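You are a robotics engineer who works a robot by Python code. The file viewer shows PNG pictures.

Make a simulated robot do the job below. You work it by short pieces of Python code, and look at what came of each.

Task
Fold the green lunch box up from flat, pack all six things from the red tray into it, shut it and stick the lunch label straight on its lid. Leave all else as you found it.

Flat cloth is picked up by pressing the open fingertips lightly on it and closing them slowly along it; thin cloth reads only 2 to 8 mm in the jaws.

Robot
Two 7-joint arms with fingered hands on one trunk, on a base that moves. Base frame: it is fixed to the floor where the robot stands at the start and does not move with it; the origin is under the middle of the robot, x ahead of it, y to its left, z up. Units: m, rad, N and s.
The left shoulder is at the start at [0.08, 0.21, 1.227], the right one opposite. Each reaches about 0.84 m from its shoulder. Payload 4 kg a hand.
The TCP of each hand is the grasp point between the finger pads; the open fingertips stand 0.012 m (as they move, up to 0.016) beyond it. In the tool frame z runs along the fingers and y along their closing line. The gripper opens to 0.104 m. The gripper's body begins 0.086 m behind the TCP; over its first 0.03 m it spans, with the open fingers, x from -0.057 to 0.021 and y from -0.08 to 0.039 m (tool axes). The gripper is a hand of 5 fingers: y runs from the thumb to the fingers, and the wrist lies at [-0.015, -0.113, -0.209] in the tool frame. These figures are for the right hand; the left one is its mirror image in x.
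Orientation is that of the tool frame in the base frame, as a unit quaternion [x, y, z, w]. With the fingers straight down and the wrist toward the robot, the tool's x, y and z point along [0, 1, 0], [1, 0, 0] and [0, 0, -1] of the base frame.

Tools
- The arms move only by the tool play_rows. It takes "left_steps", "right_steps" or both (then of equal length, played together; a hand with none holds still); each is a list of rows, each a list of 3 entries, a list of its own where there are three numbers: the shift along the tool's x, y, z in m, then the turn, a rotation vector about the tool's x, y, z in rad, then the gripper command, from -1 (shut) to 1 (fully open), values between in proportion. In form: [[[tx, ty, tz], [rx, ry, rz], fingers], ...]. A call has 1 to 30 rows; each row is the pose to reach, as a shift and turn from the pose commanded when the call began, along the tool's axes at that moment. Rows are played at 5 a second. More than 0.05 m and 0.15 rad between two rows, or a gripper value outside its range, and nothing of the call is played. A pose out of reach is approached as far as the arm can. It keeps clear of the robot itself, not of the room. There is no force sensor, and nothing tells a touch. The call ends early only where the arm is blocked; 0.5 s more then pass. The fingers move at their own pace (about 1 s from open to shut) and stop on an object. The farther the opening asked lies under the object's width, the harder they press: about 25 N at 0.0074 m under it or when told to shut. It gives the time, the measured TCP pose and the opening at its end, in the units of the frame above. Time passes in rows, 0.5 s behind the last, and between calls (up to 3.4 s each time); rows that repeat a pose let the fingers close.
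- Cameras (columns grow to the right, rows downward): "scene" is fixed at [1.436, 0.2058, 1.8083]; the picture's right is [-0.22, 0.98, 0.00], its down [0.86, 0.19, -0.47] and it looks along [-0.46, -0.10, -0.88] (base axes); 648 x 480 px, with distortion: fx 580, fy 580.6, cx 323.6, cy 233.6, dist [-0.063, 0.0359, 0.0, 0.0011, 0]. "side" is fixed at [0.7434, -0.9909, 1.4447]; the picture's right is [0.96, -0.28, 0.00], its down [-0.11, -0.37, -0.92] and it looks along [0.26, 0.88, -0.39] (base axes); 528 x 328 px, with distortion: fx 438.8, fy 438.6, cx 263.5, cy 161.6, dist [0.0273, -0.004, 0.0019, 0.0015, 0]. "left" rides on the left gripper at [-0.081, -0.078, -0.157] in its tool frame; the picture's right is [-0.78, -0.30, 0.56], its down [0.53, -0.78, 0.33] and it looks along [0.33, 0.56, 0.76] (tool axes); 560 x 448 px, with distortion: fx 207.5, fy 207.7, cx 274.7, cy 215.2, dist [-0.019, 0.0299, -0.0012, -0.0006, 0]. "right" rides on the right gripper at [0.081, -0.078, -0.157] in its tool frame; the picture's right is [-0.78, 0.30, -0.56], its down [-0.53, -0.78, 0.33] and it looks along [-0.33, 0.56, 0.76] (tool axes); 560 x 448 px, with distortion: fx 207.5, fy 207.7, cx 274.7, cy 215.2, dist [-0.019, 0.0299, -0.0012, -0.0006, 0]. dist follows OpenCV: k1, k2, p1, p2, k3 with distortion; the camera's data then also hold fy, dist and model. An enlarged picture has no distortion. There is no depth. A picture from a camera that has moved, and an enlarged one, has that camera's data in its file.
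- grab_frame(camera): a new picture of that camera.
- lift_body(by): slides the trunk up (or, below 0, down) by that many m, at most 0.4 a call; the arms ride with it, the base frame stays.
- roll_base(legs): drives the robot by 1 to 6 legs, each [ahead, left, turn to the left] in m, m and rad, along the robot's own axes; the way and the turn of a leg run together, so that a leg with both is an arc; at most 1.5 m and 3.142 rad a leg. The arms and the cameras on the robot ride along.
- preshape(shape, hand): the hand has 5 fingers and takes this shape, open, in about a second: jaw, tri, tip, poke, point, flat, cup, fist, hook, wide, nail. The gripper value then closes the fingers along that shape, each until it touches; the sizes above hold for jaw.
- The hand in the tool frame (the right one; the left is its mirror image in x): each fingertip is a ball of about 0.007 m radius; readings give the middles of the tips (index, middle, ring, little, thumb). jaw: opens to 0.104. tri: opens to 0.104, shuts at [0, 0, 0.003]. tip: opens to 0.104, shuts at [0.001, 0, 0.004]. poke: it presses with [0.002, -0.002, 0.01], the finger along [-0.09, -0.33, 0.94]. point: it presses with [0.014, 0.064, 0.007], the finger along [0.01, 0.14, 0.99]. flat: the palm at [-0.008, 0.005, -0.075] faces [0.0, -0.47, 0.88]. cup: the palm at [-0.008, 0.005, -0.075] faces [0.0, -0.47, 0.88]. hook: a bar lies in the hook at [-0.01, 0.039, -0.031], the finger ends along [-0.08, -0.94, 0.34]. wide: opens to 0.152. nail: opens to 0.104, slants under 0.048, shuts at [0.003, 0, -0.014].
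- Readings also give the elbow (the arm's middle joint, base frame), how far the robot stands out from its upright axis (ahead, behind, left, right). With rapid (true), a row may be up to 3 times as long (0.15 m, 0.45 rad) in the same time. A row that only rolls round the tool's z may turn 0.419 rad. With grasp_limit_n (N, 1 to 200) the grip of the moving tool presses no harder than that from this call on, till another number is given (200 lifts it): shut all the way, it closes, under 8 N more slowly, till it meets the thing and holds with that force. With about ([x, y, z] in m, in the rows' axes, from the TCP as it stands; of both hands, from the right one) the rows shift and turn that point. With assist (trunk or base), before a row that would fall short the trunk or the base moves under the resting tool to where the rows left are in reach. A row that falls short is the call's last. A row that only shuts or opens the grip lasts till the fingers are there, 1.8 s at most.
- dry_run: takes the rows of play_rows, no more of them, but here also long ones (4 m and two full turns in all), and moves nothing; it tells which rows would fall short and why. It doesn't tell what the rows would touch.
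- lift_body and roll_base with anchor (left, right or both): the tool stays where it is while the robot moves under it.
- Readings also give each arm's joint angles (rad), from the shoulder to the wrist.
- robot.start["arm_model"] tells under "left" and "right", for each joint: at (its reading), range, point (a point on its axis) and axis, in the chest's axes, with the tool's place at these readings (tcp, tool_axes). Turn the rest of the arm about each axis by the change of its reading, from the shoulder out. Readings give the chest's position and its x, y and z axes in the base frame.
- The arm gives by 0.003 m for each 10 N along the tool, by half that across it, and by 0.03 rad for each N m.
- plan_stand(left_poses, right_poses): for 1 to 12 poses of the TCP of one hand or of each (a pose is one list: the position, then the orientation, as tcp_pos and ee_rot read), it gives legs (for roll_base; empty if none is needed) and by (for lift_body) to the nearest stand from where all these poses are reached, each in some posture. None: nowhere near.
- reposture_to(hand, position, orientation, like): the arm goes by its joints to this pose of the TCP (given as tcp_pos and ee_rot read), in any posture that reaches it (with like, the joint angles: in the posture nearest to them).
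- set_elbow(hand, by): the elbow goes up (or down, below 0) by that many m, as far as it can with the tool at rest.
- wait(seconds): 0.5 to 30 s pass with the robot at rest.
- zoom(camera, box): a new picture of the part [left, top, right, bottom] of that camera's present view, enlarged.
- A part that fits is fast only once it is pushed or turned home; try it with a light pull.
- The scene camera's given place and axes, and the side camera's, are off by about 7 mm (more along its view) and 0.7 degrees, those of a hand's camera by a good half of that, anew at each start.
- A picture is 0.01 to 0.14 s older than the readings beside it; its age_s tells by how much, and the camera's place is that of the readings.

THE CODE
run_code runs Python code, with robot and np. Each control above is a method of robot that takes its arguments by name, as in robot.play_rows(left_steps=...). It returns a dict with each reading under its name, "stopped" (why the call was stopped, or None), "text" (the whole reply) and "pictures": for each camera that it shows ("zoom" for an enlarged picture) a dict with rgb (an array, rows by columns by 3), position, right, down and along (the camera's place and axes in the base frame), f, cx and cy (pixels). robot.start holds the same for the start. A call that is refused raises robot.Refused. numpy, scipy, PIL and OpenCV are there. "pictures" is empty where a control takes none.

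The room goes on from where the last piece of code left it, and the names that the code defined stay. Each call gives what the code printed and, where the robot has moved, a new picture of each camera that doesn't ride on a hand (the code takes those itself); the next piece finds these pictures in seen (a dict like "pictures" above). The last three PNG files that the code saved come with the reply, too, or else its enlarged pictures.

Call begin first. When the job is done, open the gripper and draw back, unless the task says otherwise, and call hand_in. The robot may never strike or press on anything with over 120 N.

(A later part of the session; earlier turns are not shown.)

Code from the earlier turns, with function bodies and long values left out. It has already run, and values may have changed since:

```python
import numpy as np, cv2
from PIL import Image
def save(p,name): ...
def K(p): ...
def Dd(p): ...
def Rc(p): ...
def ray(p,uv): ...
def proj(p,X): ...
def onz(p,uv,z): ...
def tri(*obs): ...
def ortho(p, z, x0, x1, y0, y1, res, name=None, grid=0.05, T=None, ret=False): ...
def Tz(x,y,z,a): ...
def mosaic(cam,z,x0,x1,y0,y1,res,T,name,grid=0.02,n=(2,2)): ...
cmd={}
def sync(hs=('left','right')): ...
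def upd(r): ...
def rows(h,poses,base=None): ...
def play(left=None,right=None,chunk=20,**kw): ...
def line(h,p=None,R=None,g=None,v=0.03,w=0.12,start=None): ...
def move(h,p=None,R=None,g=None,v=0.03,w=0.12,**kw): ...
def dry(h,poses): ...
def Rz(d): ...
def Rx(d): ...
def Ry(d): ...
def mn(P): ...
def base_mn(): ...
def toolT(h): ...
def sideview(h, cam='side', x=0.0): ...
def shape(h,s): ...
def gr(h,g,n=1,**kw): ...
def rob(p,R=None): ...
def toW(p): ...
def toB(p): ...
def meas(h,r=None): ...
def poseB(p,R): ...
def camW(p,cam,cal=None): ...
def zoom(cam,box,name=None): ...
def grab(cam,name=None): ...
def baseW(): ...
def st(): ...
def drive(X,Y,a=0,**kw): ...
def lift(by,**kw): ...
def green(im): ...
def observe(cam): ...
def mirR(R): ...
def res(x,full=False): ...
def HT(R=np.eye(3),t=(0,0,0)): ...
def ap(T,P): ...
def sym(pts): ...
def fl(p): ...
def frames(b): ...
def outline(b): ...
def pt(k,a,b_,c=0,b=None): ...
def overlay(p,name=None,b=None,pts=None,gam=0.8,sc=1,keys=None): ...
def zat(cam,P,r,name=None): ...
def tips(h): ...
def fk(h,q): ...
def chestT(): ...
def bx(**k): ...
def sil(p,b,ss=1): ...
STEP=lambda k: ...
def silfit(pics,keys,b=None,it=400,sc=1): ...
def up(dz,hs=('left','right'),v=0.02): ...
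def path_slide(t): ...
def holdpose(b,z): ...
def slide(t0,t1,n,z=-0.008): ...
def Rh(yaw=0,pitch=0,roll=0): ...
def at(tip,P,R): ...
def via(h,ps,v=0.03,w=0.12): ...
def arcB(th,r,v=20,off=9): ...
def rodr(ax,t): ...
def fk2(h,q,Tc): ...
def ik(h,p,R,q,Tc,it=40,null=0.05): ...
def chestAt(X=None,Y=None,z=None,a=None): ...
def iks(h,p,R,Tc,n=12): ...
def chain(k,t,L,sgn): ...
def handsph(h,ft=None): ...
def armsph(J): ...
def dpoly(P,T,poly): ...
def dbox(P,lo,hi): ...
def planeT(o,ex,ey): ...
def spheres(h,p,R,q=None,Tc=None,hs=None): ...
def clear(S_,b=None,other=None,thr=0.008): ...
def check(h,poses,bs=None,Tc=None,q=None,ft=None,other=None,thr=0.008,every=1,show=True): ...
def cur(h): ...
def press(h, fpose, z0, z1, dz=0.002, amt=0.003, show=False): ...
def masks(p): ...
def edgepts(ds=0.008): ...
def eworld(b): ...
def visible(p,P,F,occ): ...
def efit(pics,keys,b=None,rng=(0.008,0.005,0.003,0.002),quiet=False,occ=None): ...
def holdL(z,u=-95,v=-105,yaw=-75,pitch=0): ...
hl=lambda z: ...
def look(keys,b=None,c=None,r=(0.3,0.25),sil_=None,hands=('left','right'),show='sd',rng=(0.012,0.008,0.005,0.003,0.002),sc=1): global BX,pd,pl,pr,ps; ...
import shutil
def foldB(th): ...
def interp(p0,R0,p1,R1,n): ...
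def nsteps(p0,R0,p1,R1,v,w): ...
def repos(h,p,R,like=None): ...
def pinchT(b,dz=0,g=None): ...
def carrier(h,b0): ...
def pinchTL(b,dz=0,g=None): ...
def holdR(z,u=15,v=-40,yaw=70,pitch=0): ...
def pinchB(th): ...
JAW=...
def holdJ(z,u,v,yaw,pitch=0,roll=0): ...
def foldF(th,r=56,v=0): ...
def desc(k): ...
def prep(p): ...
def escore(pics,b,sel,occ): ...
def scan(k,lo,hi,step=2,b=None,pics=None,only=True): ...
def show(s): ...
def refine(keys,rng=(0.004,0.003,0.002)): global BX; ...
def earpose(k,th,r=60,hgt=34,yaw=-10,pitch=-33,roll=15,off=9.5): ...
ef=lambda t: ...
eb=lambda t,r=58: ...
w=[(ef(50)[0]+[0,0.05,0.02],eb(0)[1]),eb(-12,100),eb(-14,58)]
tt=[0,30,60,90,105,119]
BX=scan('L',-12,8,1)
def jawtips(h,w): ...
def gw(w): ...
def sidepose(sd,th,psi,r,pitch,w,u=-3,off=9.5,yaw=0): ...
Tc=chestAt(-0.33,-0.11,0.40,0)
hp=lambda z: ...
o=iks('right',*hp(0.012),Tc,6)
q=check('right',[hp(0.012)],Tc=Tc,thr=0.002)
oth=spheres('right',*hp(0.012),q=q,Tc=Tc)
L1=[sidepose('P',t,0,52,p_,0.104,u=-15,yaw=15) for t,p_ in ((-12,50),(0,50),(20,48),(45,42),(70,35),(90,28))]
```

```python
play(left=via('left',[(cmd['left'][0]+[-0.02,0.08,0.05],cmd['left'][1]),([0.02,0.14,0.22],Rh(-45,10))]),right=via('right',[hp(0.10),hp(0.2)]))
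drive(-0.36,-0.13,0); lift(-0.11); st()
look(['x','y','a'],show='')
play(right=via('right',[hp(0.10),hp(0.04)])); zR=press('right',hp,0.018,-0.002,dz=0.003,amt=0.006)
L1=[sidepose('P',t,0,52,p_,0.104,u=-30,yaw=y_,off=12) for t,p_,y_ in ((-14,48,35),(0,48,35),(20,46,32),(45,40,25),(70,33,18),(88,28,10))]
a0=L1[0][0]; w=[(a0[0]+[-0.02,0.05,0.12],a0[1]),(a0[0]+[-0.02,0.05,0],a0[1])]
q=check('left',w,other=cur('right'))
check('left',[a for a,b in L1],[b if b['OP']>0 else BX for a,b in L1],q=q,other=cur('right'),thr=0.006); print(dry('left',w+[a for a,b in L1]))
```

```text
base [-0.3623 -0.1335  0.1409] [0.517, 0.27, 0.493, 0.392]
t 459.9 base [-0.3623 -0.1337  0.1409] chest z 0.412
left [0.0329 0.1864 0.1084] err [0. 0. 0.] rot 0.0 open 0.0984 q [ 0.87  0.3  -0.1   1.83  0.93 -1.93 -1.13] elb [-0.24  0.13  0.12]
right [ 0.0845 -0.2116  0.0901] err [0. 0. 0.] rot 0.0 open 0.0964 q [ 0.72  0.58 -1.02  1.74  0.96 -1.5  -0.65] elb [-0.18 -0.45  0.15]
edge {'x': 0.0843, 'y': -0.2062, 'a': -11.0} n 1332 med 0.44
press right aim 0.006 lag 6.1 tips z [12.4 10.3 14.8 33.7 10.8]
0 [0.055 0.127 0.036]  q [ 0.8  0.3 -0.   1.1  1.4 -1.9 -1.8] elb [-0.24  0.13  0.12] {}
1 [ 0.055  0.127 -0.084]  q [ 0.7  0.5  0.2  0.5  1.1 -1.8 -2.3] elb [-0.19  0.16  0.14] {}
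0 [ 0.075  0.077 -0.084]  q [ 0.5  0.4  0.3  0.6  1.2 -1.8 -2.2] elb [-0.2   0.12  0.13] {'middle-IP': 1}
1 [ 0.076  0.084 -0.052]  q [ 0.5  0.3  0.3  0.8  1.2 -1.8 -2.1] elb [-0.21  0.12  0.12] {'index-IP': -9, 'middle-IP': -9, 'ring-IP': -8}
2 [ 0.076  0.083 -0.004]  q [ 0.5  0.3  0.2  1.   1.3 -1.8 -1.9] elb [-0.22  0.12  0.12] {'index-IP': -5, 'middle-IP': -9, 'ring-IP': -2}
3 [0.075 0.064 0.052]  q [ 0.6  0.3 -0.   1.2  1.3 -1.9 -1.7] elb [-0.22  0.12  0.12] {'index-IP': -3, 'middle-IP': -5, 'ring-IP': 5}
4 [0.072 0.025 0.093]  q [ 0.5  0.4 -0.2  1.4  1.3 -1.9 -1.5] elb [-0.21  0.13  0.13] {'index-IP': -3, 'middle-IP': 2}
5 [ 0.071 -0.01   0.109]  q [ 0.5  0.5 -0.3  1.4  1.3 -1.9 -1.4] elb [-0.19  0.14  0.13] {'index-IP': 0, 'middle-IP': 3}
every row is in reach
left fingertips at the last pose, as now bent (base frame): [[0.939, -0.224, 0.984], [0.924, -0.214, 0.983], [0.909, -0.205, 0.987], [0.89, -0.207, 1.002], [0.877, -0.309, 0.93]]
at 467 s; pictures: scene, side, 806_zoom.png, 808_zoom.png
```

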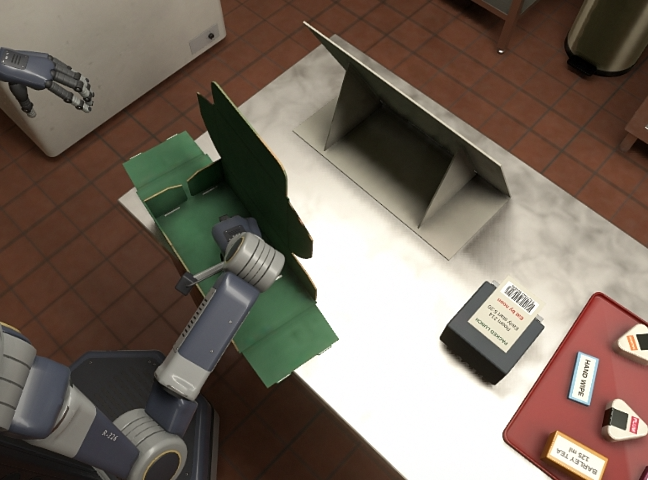

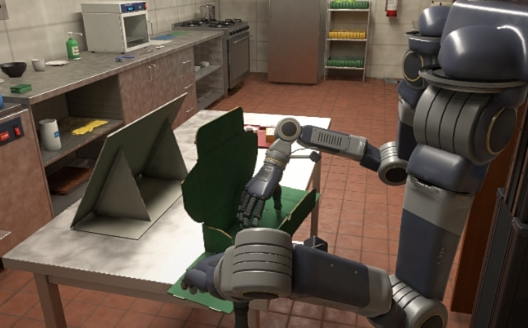

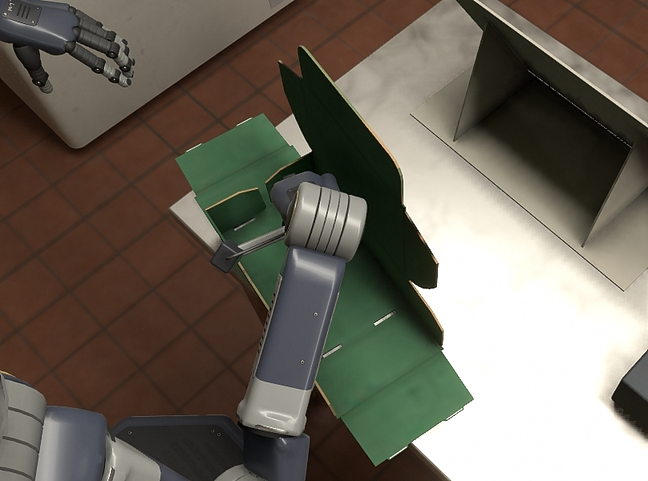

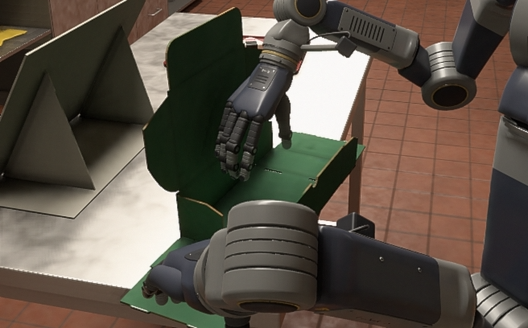

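```python
play(left=via('left',w)); sync(['left'])
play(left=via('left',[a for a,b in L1[:4]],v=0.012)); 
look([],show=''); BX=scan('OP',20,70); refine(['x','y','a','OP','IP']); show('s'); shutil.copy('s.png','d1.png')
play(left=via('left',[sidepose('P',t,0,52,p_,0.104,u=-30,yaw=y_,off=12)[0] for t,p_,y_ in ((58,36,21),(70,33,18),(80,30,14),(88,28,10))],v=0.012)); st()
look([],show=''); BX=scan('OP',60,100); BX=scan('IP',-10,40); refine(['x','y','a','OP','IP','SP']); show('sr')
```

```text
scan OP 34.0 score 0.68 next 0.55 at 46
edge {'x': 0.0847, 'y': -0.2068, 'a': -10.9, 'OP': 32.6, 'IP': 4.9} n 1434 med 0.39
t 480.9 base [-0.3623 -0.1337  0.1409] chest z 0.412
left [ 0.0703 -0.0115  0.1097] err [-1.1 -0.9  0.3] rot 0.009 open 0.0959 q [ 0.47  0.44 -0.27  1.45  1.32 -1.88 -1.38] elb [-0.19  0.14  0.13]
right [ 0.0754 -0.2548  0.0129] err [0.6 0.5 6.9] rot 0.023 open 0.0915 q [ 0.94  0.38 -1.08  1.64  0.9  -1.43 -0.98] elb [-0.23 -0.44  0.13]
scan OP 96.0 score 0.64 next 0.47 at 86
scan IP -10.0 score 0.66 next 0.43 at 6
edge {'x': 0.0846, 'y': -0.2069, 'a': -10.9, 'OP': 96.1, 'IP': -5.9, 'SP': -5.0} n 1255 med 0.36
at 482 s; pictures: scene, side, d1.png, s.png, r.png
```

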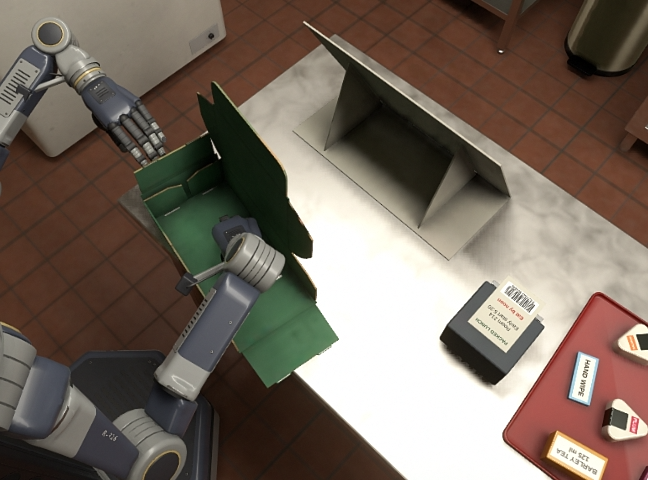

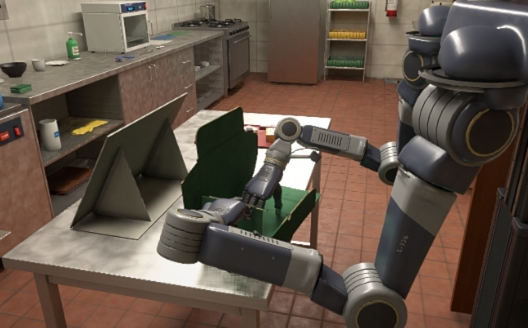

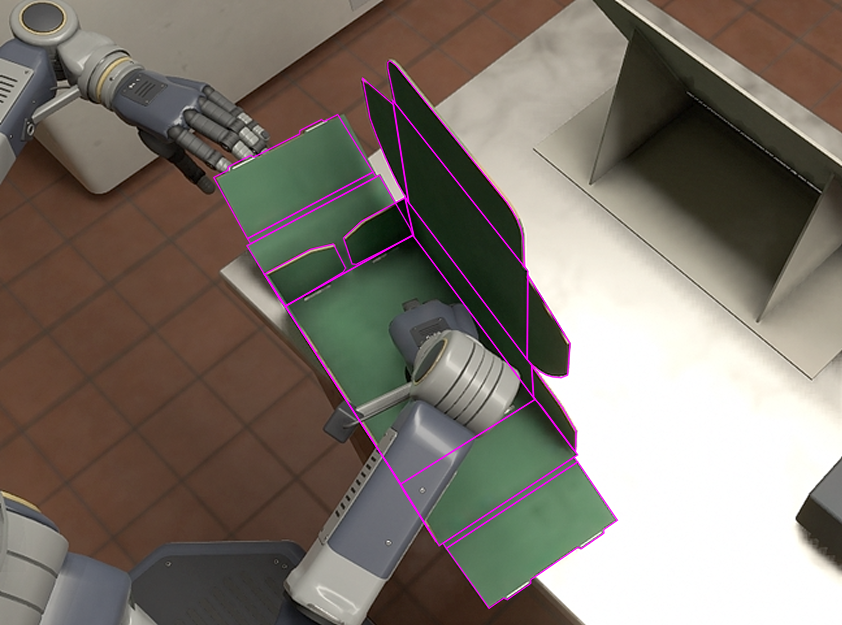

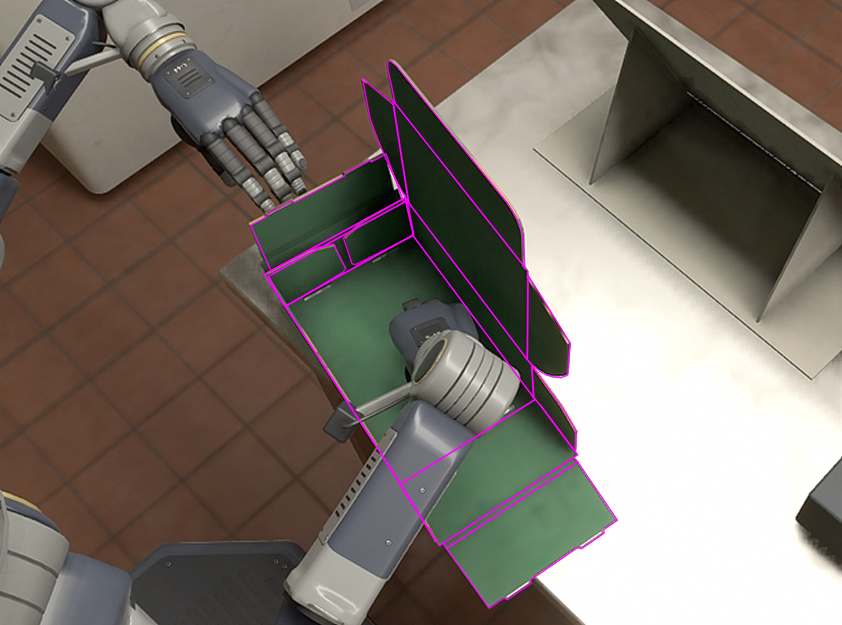

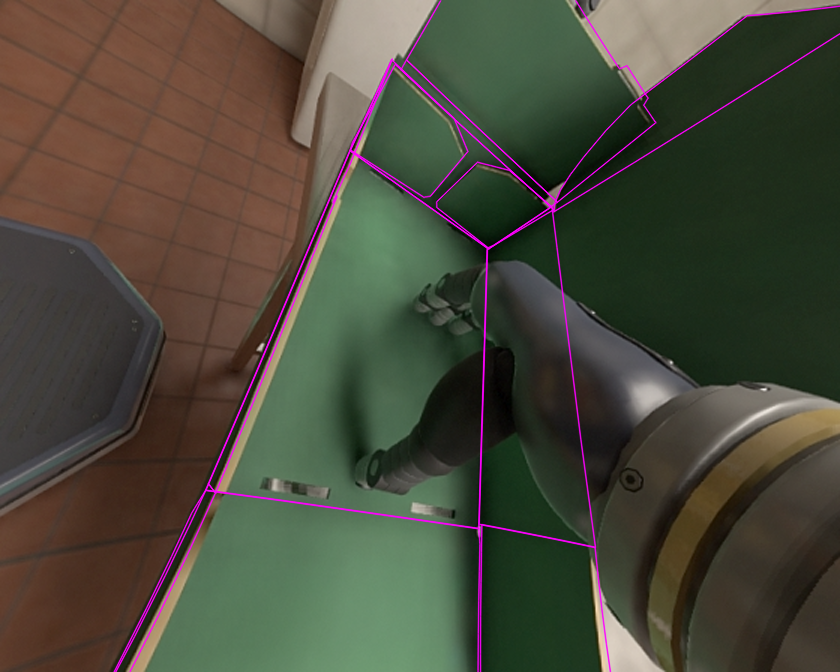

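```python
def rollpose(sd,psi,r=46,u=-3,off=9.0,yaw=0,tv=131.5,w=None,share=0.5):
    h='left' if sd=='P' else 'right'; s=1 if sd=='P' else -1
    def geo(ps_):
        b=bx(**{'O'+sd:90,'S'+sd:ps_*share,'I'+sd:ps_*(1-share)}); P=pt('I'+sd,r,-s*u,-off,b=b); Q=ap(np.linalg.inv(frames(b)['base']),P)*1000
        zt=np.interp(ps_,[80,90,120,150,180],[58,53,43,35,30]); dv=tv-s*Q[1]; dz=Q[2]-zt
        return b,P,np.degrees(np.arctan2(dz,dv)),np.hypot(dv,dz)/1000-0.014
    b,P,pitch,w_=geo(psi)
    if psi<80: _,_,pitch,w_=geo(80)
    if w is not None: w_=w
    p,R=at(jawtips(h,w_)[1]*[1,1,0]+[0,0,0.003],P,Rh(BX['a']-s*(90-yaw),pitch)); return (p,R,gw(w_)),b,pitch,w_
BX.update(OP=90,SP=0,IP=0)
for psi in (0,30,60,80,90,105,120,135,150,165,180):
    a,b,pi_,w_=rollpose('P',psi); print(psi,'pitch %.0f w %.3f'%(pi_,w_),end=' '); q=check('left',[a],b,ft=jawtips('left',w_),other=cur('right'),thr=0.004)
print(dry('left',[rollpose('P',psi)[0] for psi in (0,30,60,80,90,105,120,135,150,165,180)]))
```

```text
0 pitch 34 w 0.054 0 [ 0.101 -0.046  0.111]  q [ 0.4  0.6 -0.3  1.1  1.4 -1.9 -1.5] elb [-0.14  0.14  0.16] {'index-IP': 1, 'middle-IP': -4, 'ring-IP': -1}
30 pitch 34 w 0.054 0 [ 0.096 -0.071  0.109]  q [ 0.2  0.6 -0.2  1.2  1.4 -1.8 -1.5] elb [-0.14  0.12  0.15] {'index-IP': 0, 'middle-IP': -1, 'ring-IP': 2}
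60 pitch 34 w 0.054 0 [ 0.092 -0.093  0.095]  q [ 0.1  0.5 -0.1  1.2  1.3 -1.8 -1.5] elb [-0.15  0.1   0.15] {'index-IP': 0, 'middle-IP': -1, 'ring-IP': 3}
80 pitch 34 w 0.054 0 [ 0.091 -0.102  0.081]  q [ 0.1  0.5 -0.   1.1  1.3 -1.8 -1.6] elb [-0.15  0.09  0.14] {'thumb-FP': 2, 'thumb-OP': 0, 'index-IP': 0, 'middle-IP': -1, 'ring-IP': 3}
90 pitch 30 w 0.055 0 [ 0.09  -0.103  0.074]  q [ 0.   0.5 -0.   1.2  1.2 -1.8 -1.5] elb [-0.15  0.09  0.14] {'thumb-FP': 2, 'thumb-OP': 0, 'index-IP': 0, 'middle-IP': -1, 'ring-IP': 3}
105 pitch 24 w 0.053 0 [ 0.09  -0.104  0.065]  q [ 0.   0.5 -0.   1.2  1.1 -1.8 -1.5] elb [-0.15  0.08  0.14] {'thumb-FP': 2, 'thumb-OP': 0, 'index-IP': 0, 'middle-IP': -1, 'ring-IP': 2}
120 pitch 18 w 0.048 0 [ 0.09  -0.103  0.057]  q [-0.   0.5 -0.   1.2  1.  -1.8 -1.5] elb [-0.15  0.08  0.14] {'thumb-FP': 2, 'thumb-OP': 0, 'index-IP': 0, 'middle-IP': -1, 'ring-IP': 2}
135 pitch 12 w 0.041 0 [ 0.091 -0.101  0.049]  q [-0.   0.5 -0.1  1.3  0.9 -1.8 -1.5] elb [-0.15  0.08  0.14] {'thumb-FP': 2, 'thumb-OP': 0, 'index-IP': 0, 'middle-IP': -1, 'ring-IP': 2}
150 pitch 7 w 0.032 0 [ 0.091 -0.098  0.042]  q [-0.1  0.5 -0.1  1.3  0.8 -1.8 -1.4] elb [-0.15  0.08  0.14] {'thumb-FP': 2, 'thumb-OP': -1, 'index-IP': -1, 'middle-IP': 0, 'ring-IP': 2}
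165 pitch 1 w 0.022 0 [ 0.092 -0.093  0.037]  q [-0.1  0.5 -0.1  1.3  0.7 -1.8 -1.4] elb [-0.15  0.07  0.14] {'thumb-FP': 2, 'thumb-OP': -1, 'index-IP': -1, 'middle-IP': 0, 'ring-IP': 1}
180 pitch -4 w 0.010 0 [ 0.093 -0.088  0.033]  q [-0.1  0.5 -0.2  1.3  0.7 -1.8 -1.4] elb [-0.15  0.08  0.15] {'index-FP': 3, 'middle-FP': 4, 'thumb-FP': 2, 'thumb-OP': -1, 'index-IP': -1, 'middle-IP': 0, 'ring-IP': 1, 'little-IP': 3}
every row is in reach
left fingertips at the last pose, as now bent (base frame): [[0.968, -0.149, 0.877], [0.957, -0.137, 0.876], [0.945, -0.124, 0.88], [0.933, -0.116, 0.9], [0.886, -0.231, 0.885]]
at 484 s; pictures: scene, side
```

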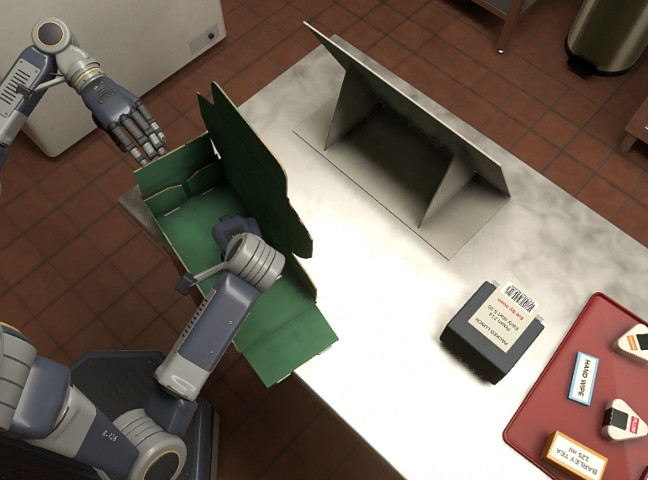

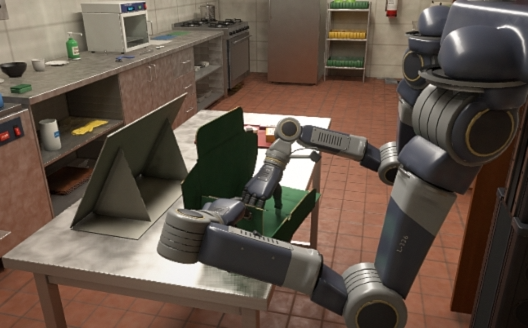

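```python
a=rollpose('P',-8,w=0.058)[0]; p0,R0=cmd['left']
tr=[(p_,R_,gw(w_)) for (p_,R_),w_ in zip(interp(p0,R0,a[0],a[1],6),np.linspace(0.096,0.058,6))]
play(left=tr+[a]+[rollpose('P',t,w=0.058)[0] for t in np.arange(0,61,6)]); st(); print(ap(np.linalg.inv(frames(BX)['base']),tips('left'))*1000)
look([],bx(OP=90,SP=30,IP=30),show=''); BX=scan('IP',0,70); refine(['x','y','a','OP','IP','SP']); show('s')
overlay(zat('left',pt('SP',3,60),0.06),'l.png',b=False,sc=1.3)
overlay(zat('right',pt('SP',3,0),0.09),'r.png',b=False,sc=1.5);
```

```text
t 489.5 base [-0.3624 -0.1337  0.0263] chest z 0.412
left [ 0.0903 -0.0932  0.0953] err [-2.3 -2.1  1. ] rot 0.007 open 0.0579 q [ 0.26  0.55 -0.3   1.17  1.42 -1.78 -1.5 ] elb [-0.15  0.12  0.15]
right [ 0.0756 -0.2549  0.0128] err [0.8 0.4 6.8] rot 0.023 open 0.0903 q [ 0.94  0.38 -1.08  1.64  0.9  -1.43 -0.98] elb [-0.23 -0.44  0.13]
[[-22.5258  78.5901 112.6357]
 [ -4.1073  82.0961 110.1064]
 [ 12.1894  82.6161 114.9197]
 [ 27.2982  87.5411 125.689 ]
 [-15.7027 141.3176  71.2013]]
scan IP 32.0 score 0.94 next 0.49 at 42
edge {'x': 0.0848, 'y': -0.2067, 'a': -10.8, 'OP': 89.0, 'IP': 7.8, 'SP': 53.8} n 1181 med 0.31
at 493 s; pictures: scene, side, s.png, l.png, r.png
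```

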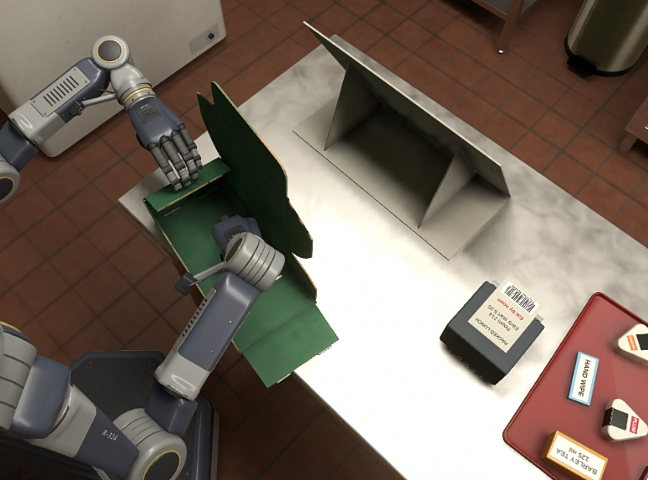

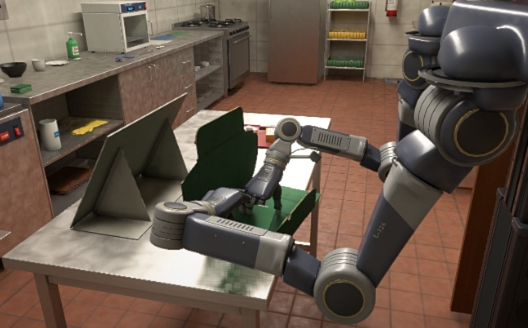

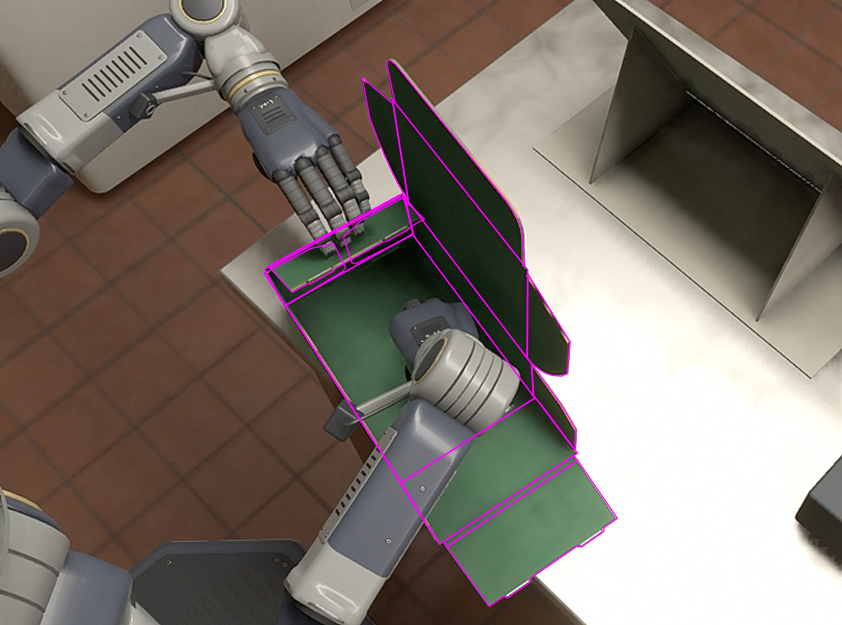

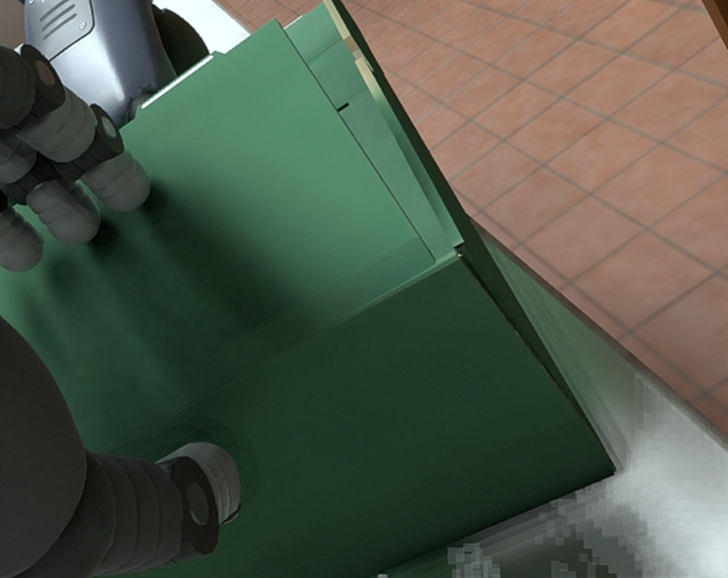

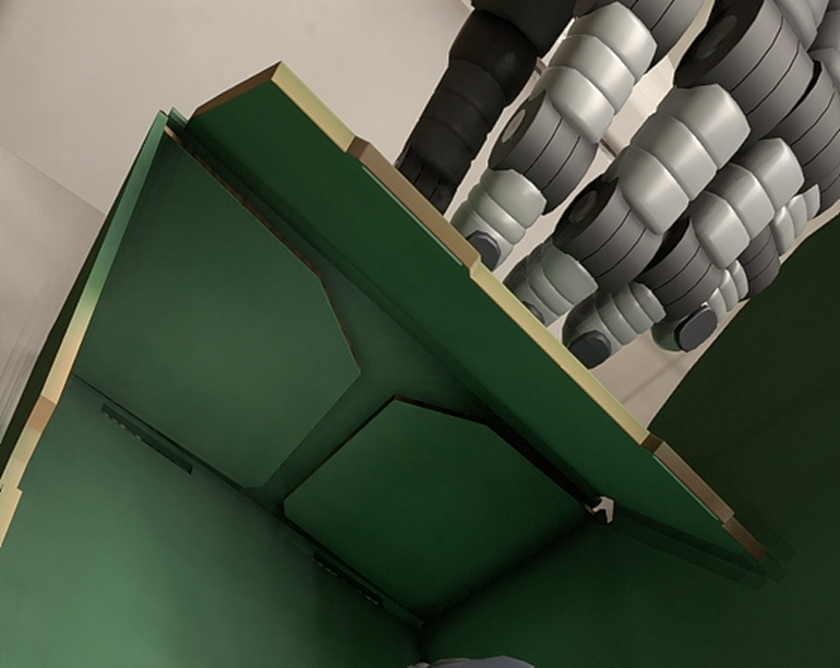

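```python
def rollseq(sd,psis,w0,**k):
    out=[]; wc=w0
    for t in psis:
        w_=rollpose(sd,t,**k)[3]
        if wc-w_>=0.0034: wc=w_
        out.append(rollpose(sd,t,w=wc,**k)[0])
    return out,wc
seq,wc=rollseq('P',np.arange(65,136,5),0.058,tv=132.5)
play(left=seq); st(); print(wc,ap(np.linalg.inv(frames(BX)['base']),tips('left'))*1000)
look([],bx(OP=90,SP=80,IP=55),show=''); BX=scan('IP',20,90); refine(['x','y','a','OP','IP','SP']); show('s')
overlay(zat('left',pt('SP',3,60),0.06),'l.png',b=False,sc=1.3)
overlay(zat('right',pt('IP',35,0),0.09),'r.png',b=False,sc=1.5);
```

```text
t 498.2 base [-0.3623 -0.1337  0.1409] chest z 0.412
left [ 0.0912 -0.1013  0.0505] err [ 0.5 -0.9  1.6] rot 0.006 open 0.0414 q [ 0.2   0.55 -0.44  1.29  1.1  -1.69 -1.39] elb [-0.15  0.12  0.15]
right [ 0.0758 -0.2546  0.0127] err [1.  0.6 6.7] rot 0.023 open 0.0912 q [ 0.94  0.38 -1.08  1.64  0.9  -1.43 -0.98] elb [-0.24 -0.43  0.13]
0.04195782005179726 [[-19.0056  77.921   50.9992]
 [ -2.5154  75.8956  51.4683]
 [ 14.4943  80.0698  54.5839]
 [ 27.8686  81.6982  66.6362]
 [-12.8543 129.9234  40.8534]]
scan IP 48.0 score 1.02 next 0.84 at 60
edge {'x': 0.0843, 'y': -0.2057, 'a': -10.9, 'OP': 90.2, 'IP': 51.3, 'SP': 77.2} n 1069 med 0.27
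at 501 s; pictures: scene, side, s.png, l.png, r.png
```

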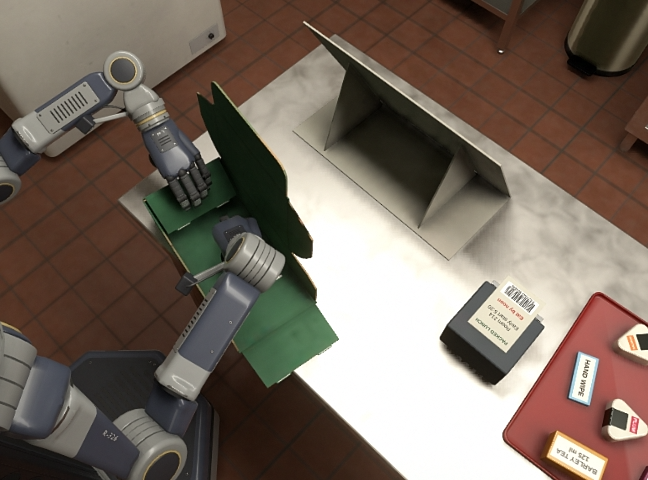

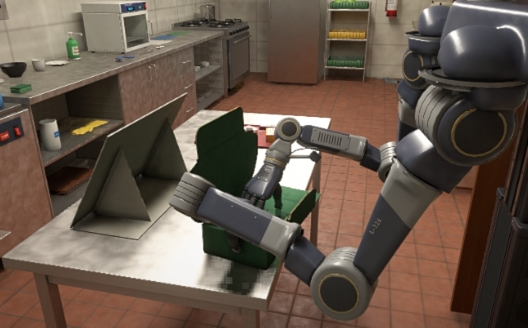

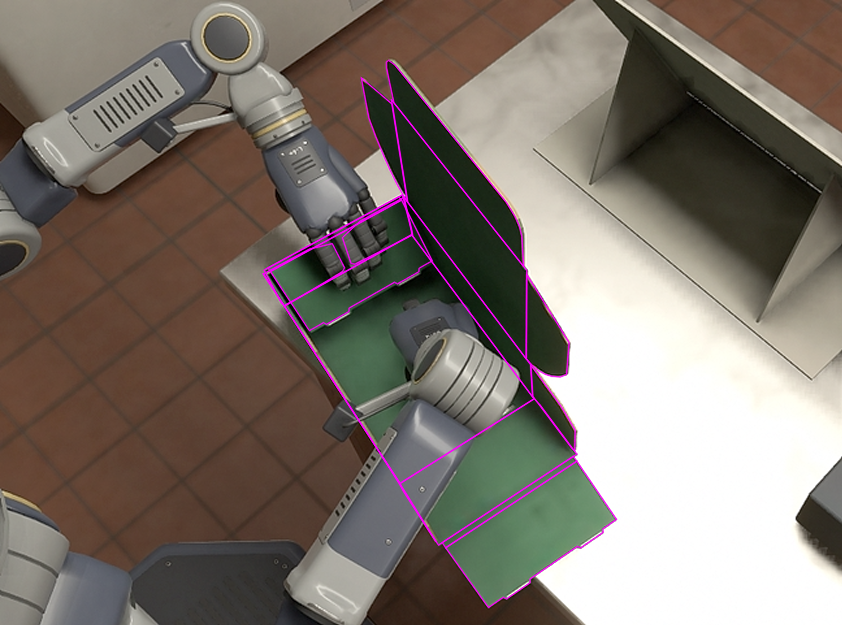

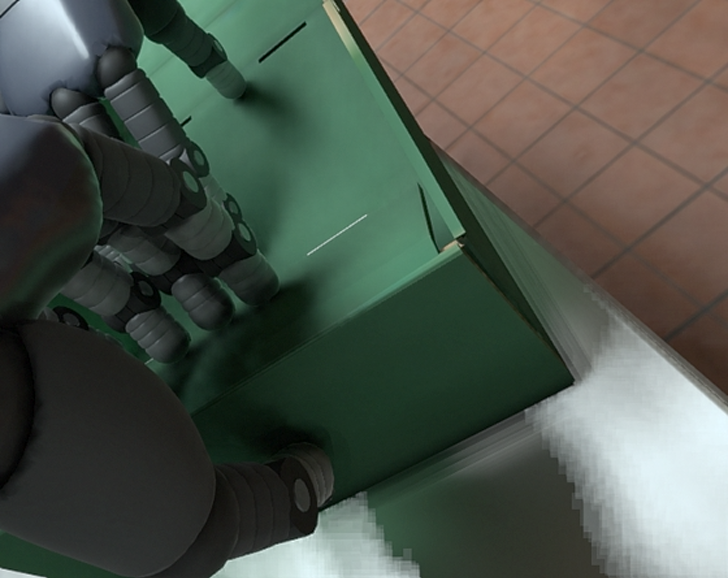

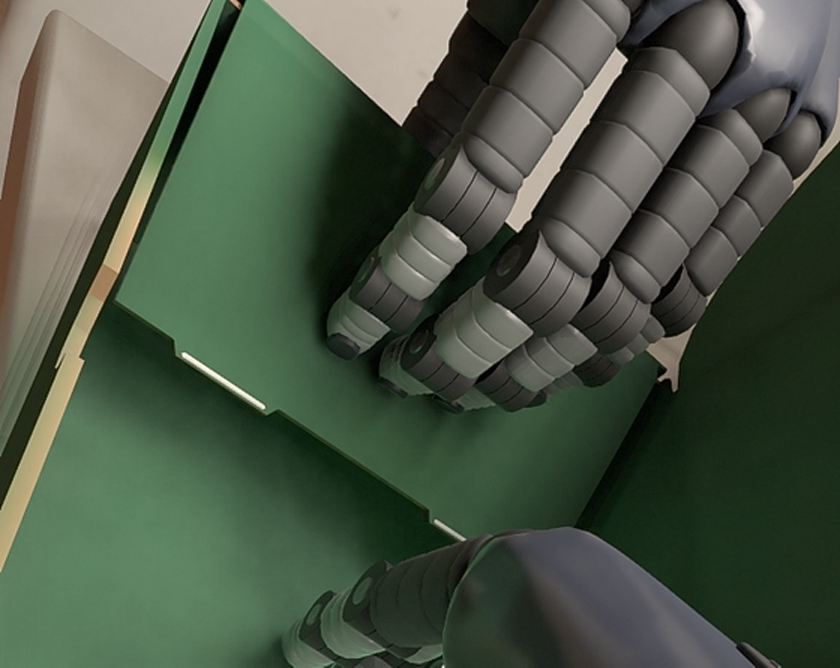

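```python
seq,wc=rollseq('P',np.arange(140,181,4),wc,tv=132.0)
play(left=seq+[seq[-1]]*2); st(); print(wc,ap(np.linalg.inv(frames(BX)['base']),tips('left'))*1000)
look([],bx(OP=90,SP=88,IP=88),show=''); BX=scan('IP',50,95,1); refine(['x','y','a','OP','IP','SP']); show('s')
overlay(zat('left',pt('SP',3,60),0.06),'l.png',b=False,sc=1.3)
overlay(zat('right',pt('IP',55,0),0.08),'r.png',b=False,sc=1.5);
```

```text
t 506.1 base [-0.3623 -0.1338  0.0263] chest z 0.413
left [ 0.0913 -0.0894  0.0377] err [-2.  -4.8  4.4] rot 0.018 open 0.0245 q [ 0.17  0.58 -0.54  1.35  0.89 -1.7  -1.28] elb [-0.14  0.12  0.15]
right [ 0.0752 -0.255   0.0128] err [0.4 0.3 6.8] rot 0.024 open 0.0932 q [ 0.94  0.38 -1.08  1.64  0.9  -1.43 -0.97] elb [-0.23 -0.44  0.13]
0.014009264076021476 [[-21.7952  96.5463  32.2864]
 [ -3.91    95.232   32.8963]
 [ 13.0867  95.9043  36.1976]
 [ 27.8598  97.1954  48.2283]
 [-15.4563 129.8714  35.4589]]
scan IP 69.0 score 0.75 next 0.73 at 74
edge {'x': 0.0846, 'y': -0.2055, 'a': -10.8, 'OP': 90.2, 'IP': 80.2, 'SP': 79.5} n 1096 med 0.32
at 509 s; pictures: scene, side, s.png, l.png, r.png
```

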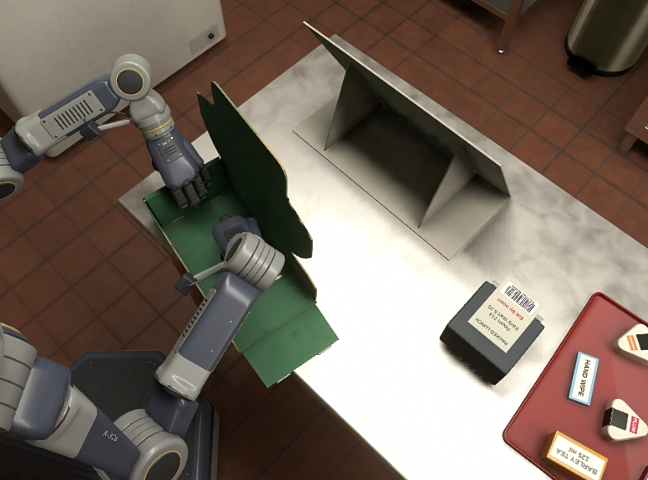

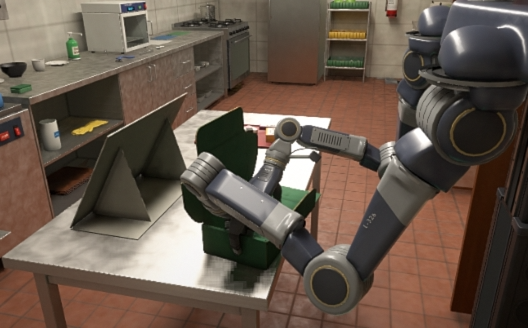

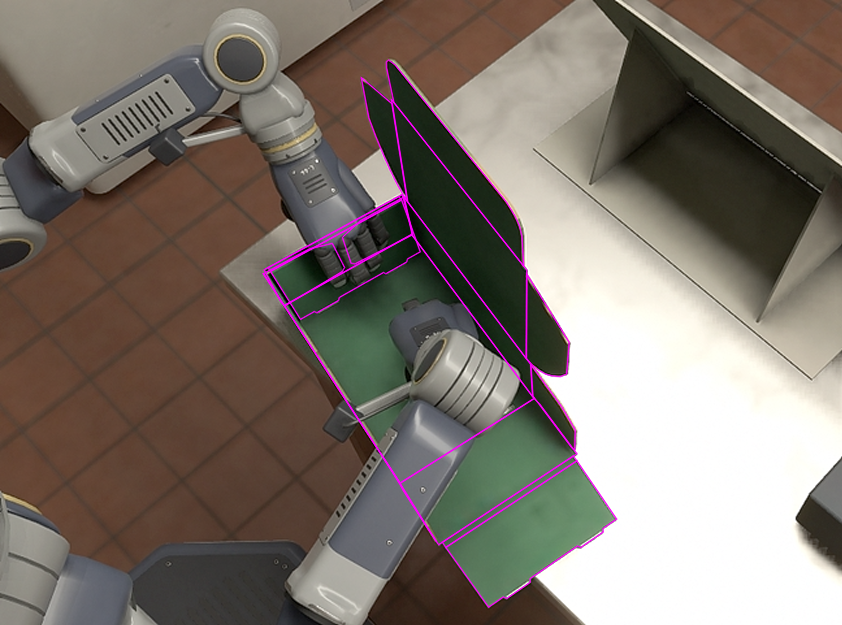

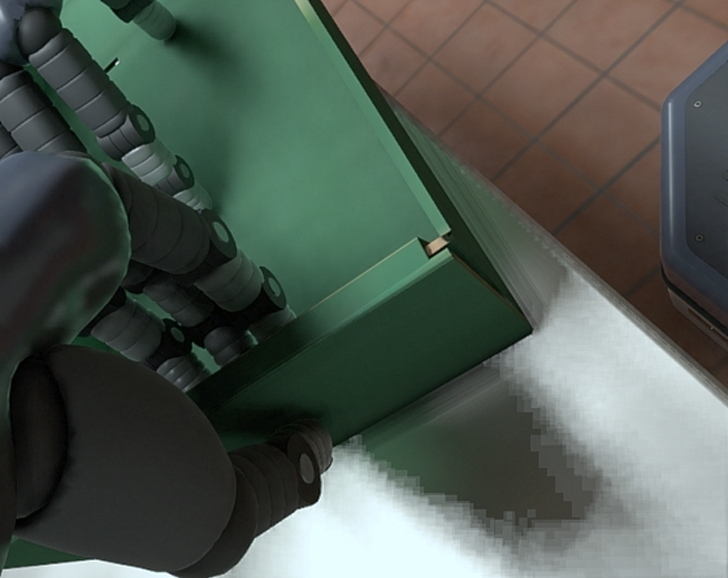

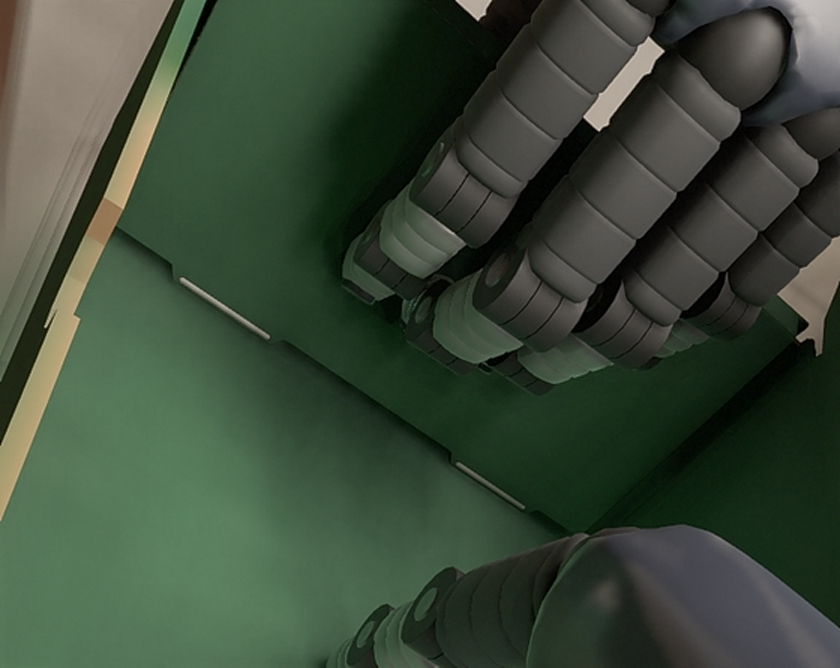

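```python
z=zat('right',pt('IP',72,42),0.025); a=overlay(z,b=False,gam=0.6)
z=zat('right',pt('IP',72,-42),0.025); b_=overlay(z,b=False,gam=0.6)
z=zat('left',pt('SP',3,76),0.015); c=overlay(z,b=False,gam=0.6)
z=zat('right',pt('SP',3,-76),0.03); d=overlay(z,b=False,gam=0.6)
Image.fromarray(np.vstack([np.hstack([a,b_]),np.hstack([c,d])])).save('a.png')
overlay(zat('scene',pt('IP',30,0),0.09),'s.png',b=False,gam=0.6,sc=1.4);
```

```text
at 513 s; pictures: a.png, s.png
```

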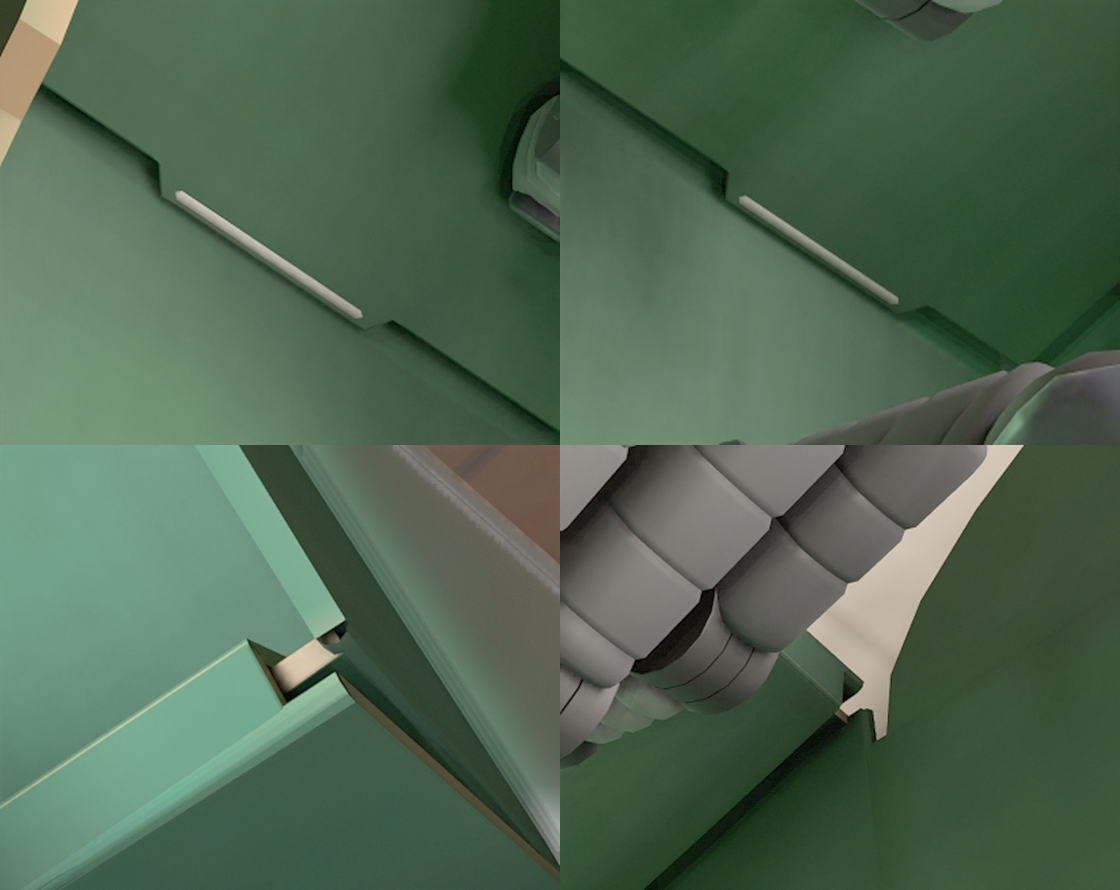

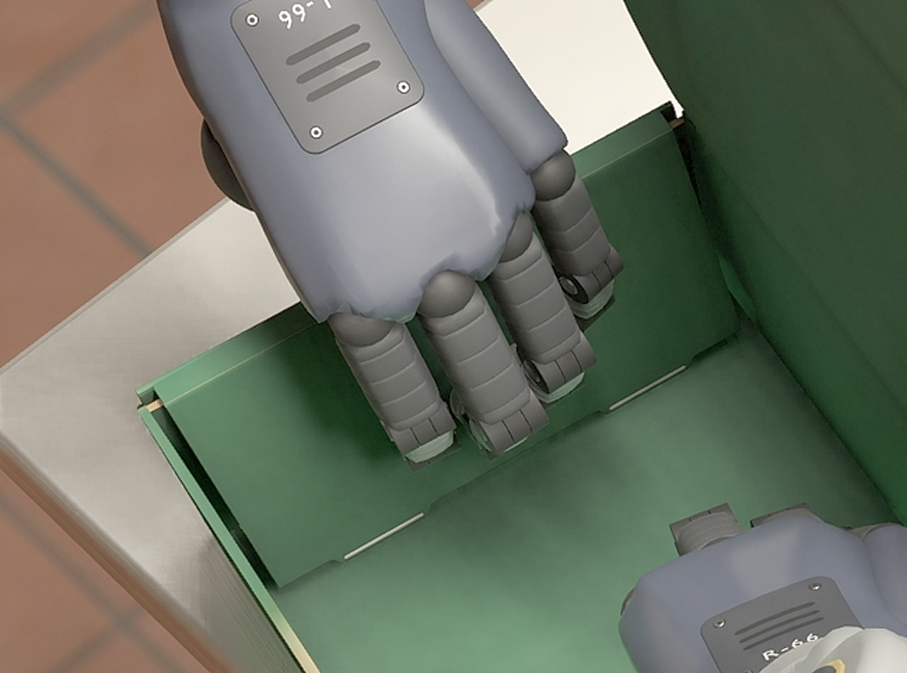

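```python
z1=zat('right',pt('IP',72,42),0.025); z2=zat('right',pt('IP',72,-42),0.025); z3=zat('left',pt('SP',3,76),0.015); zs=zat('scene',pt('IP',30,0),0.09)
def inb(P,b=None): return np.round(ap(np.linalg.inv(frames(b or BX)['base']),P)*1000+[0,0,1],1)
k=1.4
for a,b_,z in (((177,192),(346,557),z1),((361,315),(423,515),z1),((741-560,199),(611,409),z2),((898-560,301),(685,368),z2)):
    X,e=tri((z,a),(zs,(b_[0]/k,b_[1]/k))); print('bead',inb(X),e)
for nm,a,b_ in (('strip inner corner',(247,640-445),(163,402)),('outer top corner',(338,674-445),(138,392)),('front wall corner',(345,622-445),(140,409))):
    X,e=tri((z3,a),(zs,(b_[0]/k,b_[1]/k))); print(nm,inb(X),e)
print(inb(pt('IP',72.5,42)))
```

```text
bead [-53.2  92.3   3.6] [0.0001, 0.0001]
bead [-29.2  91.    4.7] [0.0003, 0.0003]
bead [30.2 91.2  4.7] [0.0001, 0.0001]
bead [53.9 90.6  5.4] [0.0002, 0.0002]
strip inner corner [-75.3 115.3  75.8] [0.0004, 0.0004]
outer top corner [-79.4 121.6  76.1] [0.0003, 0.0003]
front wall corner [-81.3 117.7  74.5] [0.0002, 0.0002]
[-42.   91.1   8.5]
at 516 s; pictures: 887_zoom.png, 889_zoom.png, 891_zoom.png
```

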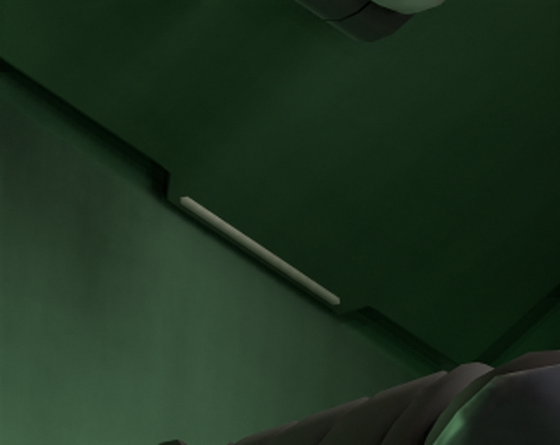

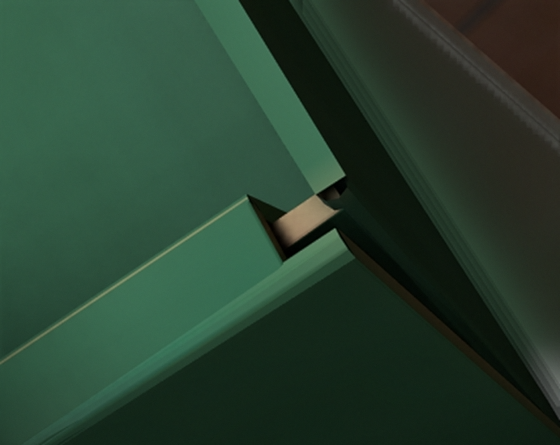

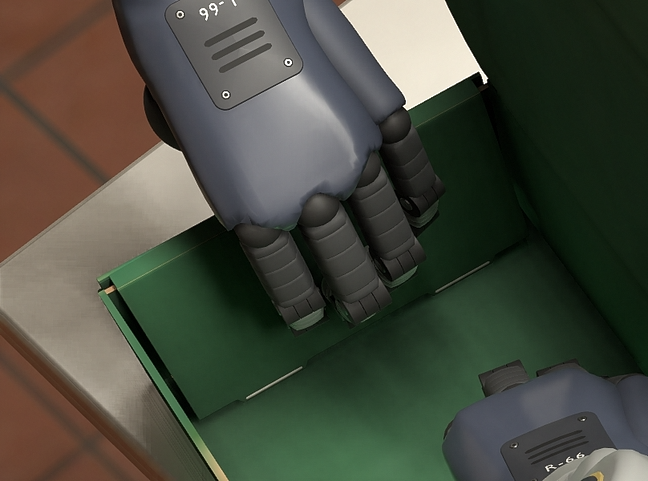

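```python
def pinchwall(sd,w,z,u=-10,tv=131.5,pitch=0,g=None):
    s=1 if sd=='P' else -1; h='left' if sd=='P' else 'right'
    P=pt('base',u,s*tv); P[2]=z; p,R=at([0,-(w/2+0.007),0.0025],P,Rh(BX['a']-s*90,pitch)); return (p,R,gw(w) if g is None else g)
w_=0.042
print(clear(spheres('left',*pinchwall('P',0.02,0.018)[:2],hs=handsph('left',jawtips('left',0.02))),thr=0.004))
play(left=[pinchwall('P',0.030,0.036),pinchwall('P',0.036,0.035),pinchwall('P',w_,0.033),pinchwall('P',w_,0.028),pinchwall('P',w_,0.023),pinchwall('P',w_,0.019),pinchwall('P',w_,0.019)],grasp_limit_n=40); st()
print(inb(tips('left')))
seq=[pinchwall('P',w,z) for w,z in zip([0.037,0.032,0.027,0.022,0.017,0.012,0.007],[0.019,0.019,0.020,0.021,0.022,0.023,0.024])]
play(left=seq+[seq[-1]]*2); st(); print(inb(tips('left')))
overlay(zat('scene',pt('IP',30,0),0.09),'s.png',b=False,gam=0.6,sc=1.4);overlay(zat('right',pt('IP',55,0),0.08),'r.png',b=False,sc=1.5);
```

```text
{'thumb-FP': 2, 'thumb-OP': 0, 'index-IP': -7, 'middle-IP': -6, 'ring-IP': -7, 'little-IP': -5}
t 520.0 base [-0.3624 -0.1337  0.1409] chest z 0.412
left [ 0.0929 -0.1022  0.0231] err [-1.3 -0.2  1.6] rot 0.006 open 0.0427 q [ 0.15  0.56 -0.52  1.29  0.92 -1.64 -1.32] elb [-0.14  0.11  0.15]
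right [ 0.0776 -0.2539  0.0121] err [2.8 1.4 6.1] rot 0.023 open 0.0941 q [ 0.94  0.38 -1.08  1.64  0.9  -1.43 -0.97] elb [-0.24 -0.43  0.13]
[[-17.8  75.2  19. ]
 [  0.5  74.5  19.3]
 [ 16.7  74.9  23.6]
 [ 31.8  72.2  34.9]
 [-11.  131.5  20.4]]
t 522.4 base [-0.3623 -0.1337  0.1409] chest z 0.412
left [ 0.0962 -0.0854  0.0252] err [-1.3 -0.6 -1.3] rot 0.006 open 0.0212 q [ 0.19  0.56 -0.51  1.3   0.92 -1.68 -1.34] elb [-0.14  0.12  0.15]
right [ 0.077  -0.2542  0.0117] err [2.3 1.1 5.7] rot 0.02 open 0.0938 q [ 0.94  0.38 -1.08  1.64  0.9  -1.43 -0.97] elb [-0.23 -0.43  0.13]
[[-16.8 102.7  21.2]
 [ -0.7 101.8  21.3]
 [ 17.2 101.1  25.6]
 [ 31.9 104.4  36.5]
 [-10.9 134.5  22.9]]
at 523 s; pictures: scene, side, s.png, r.png
```

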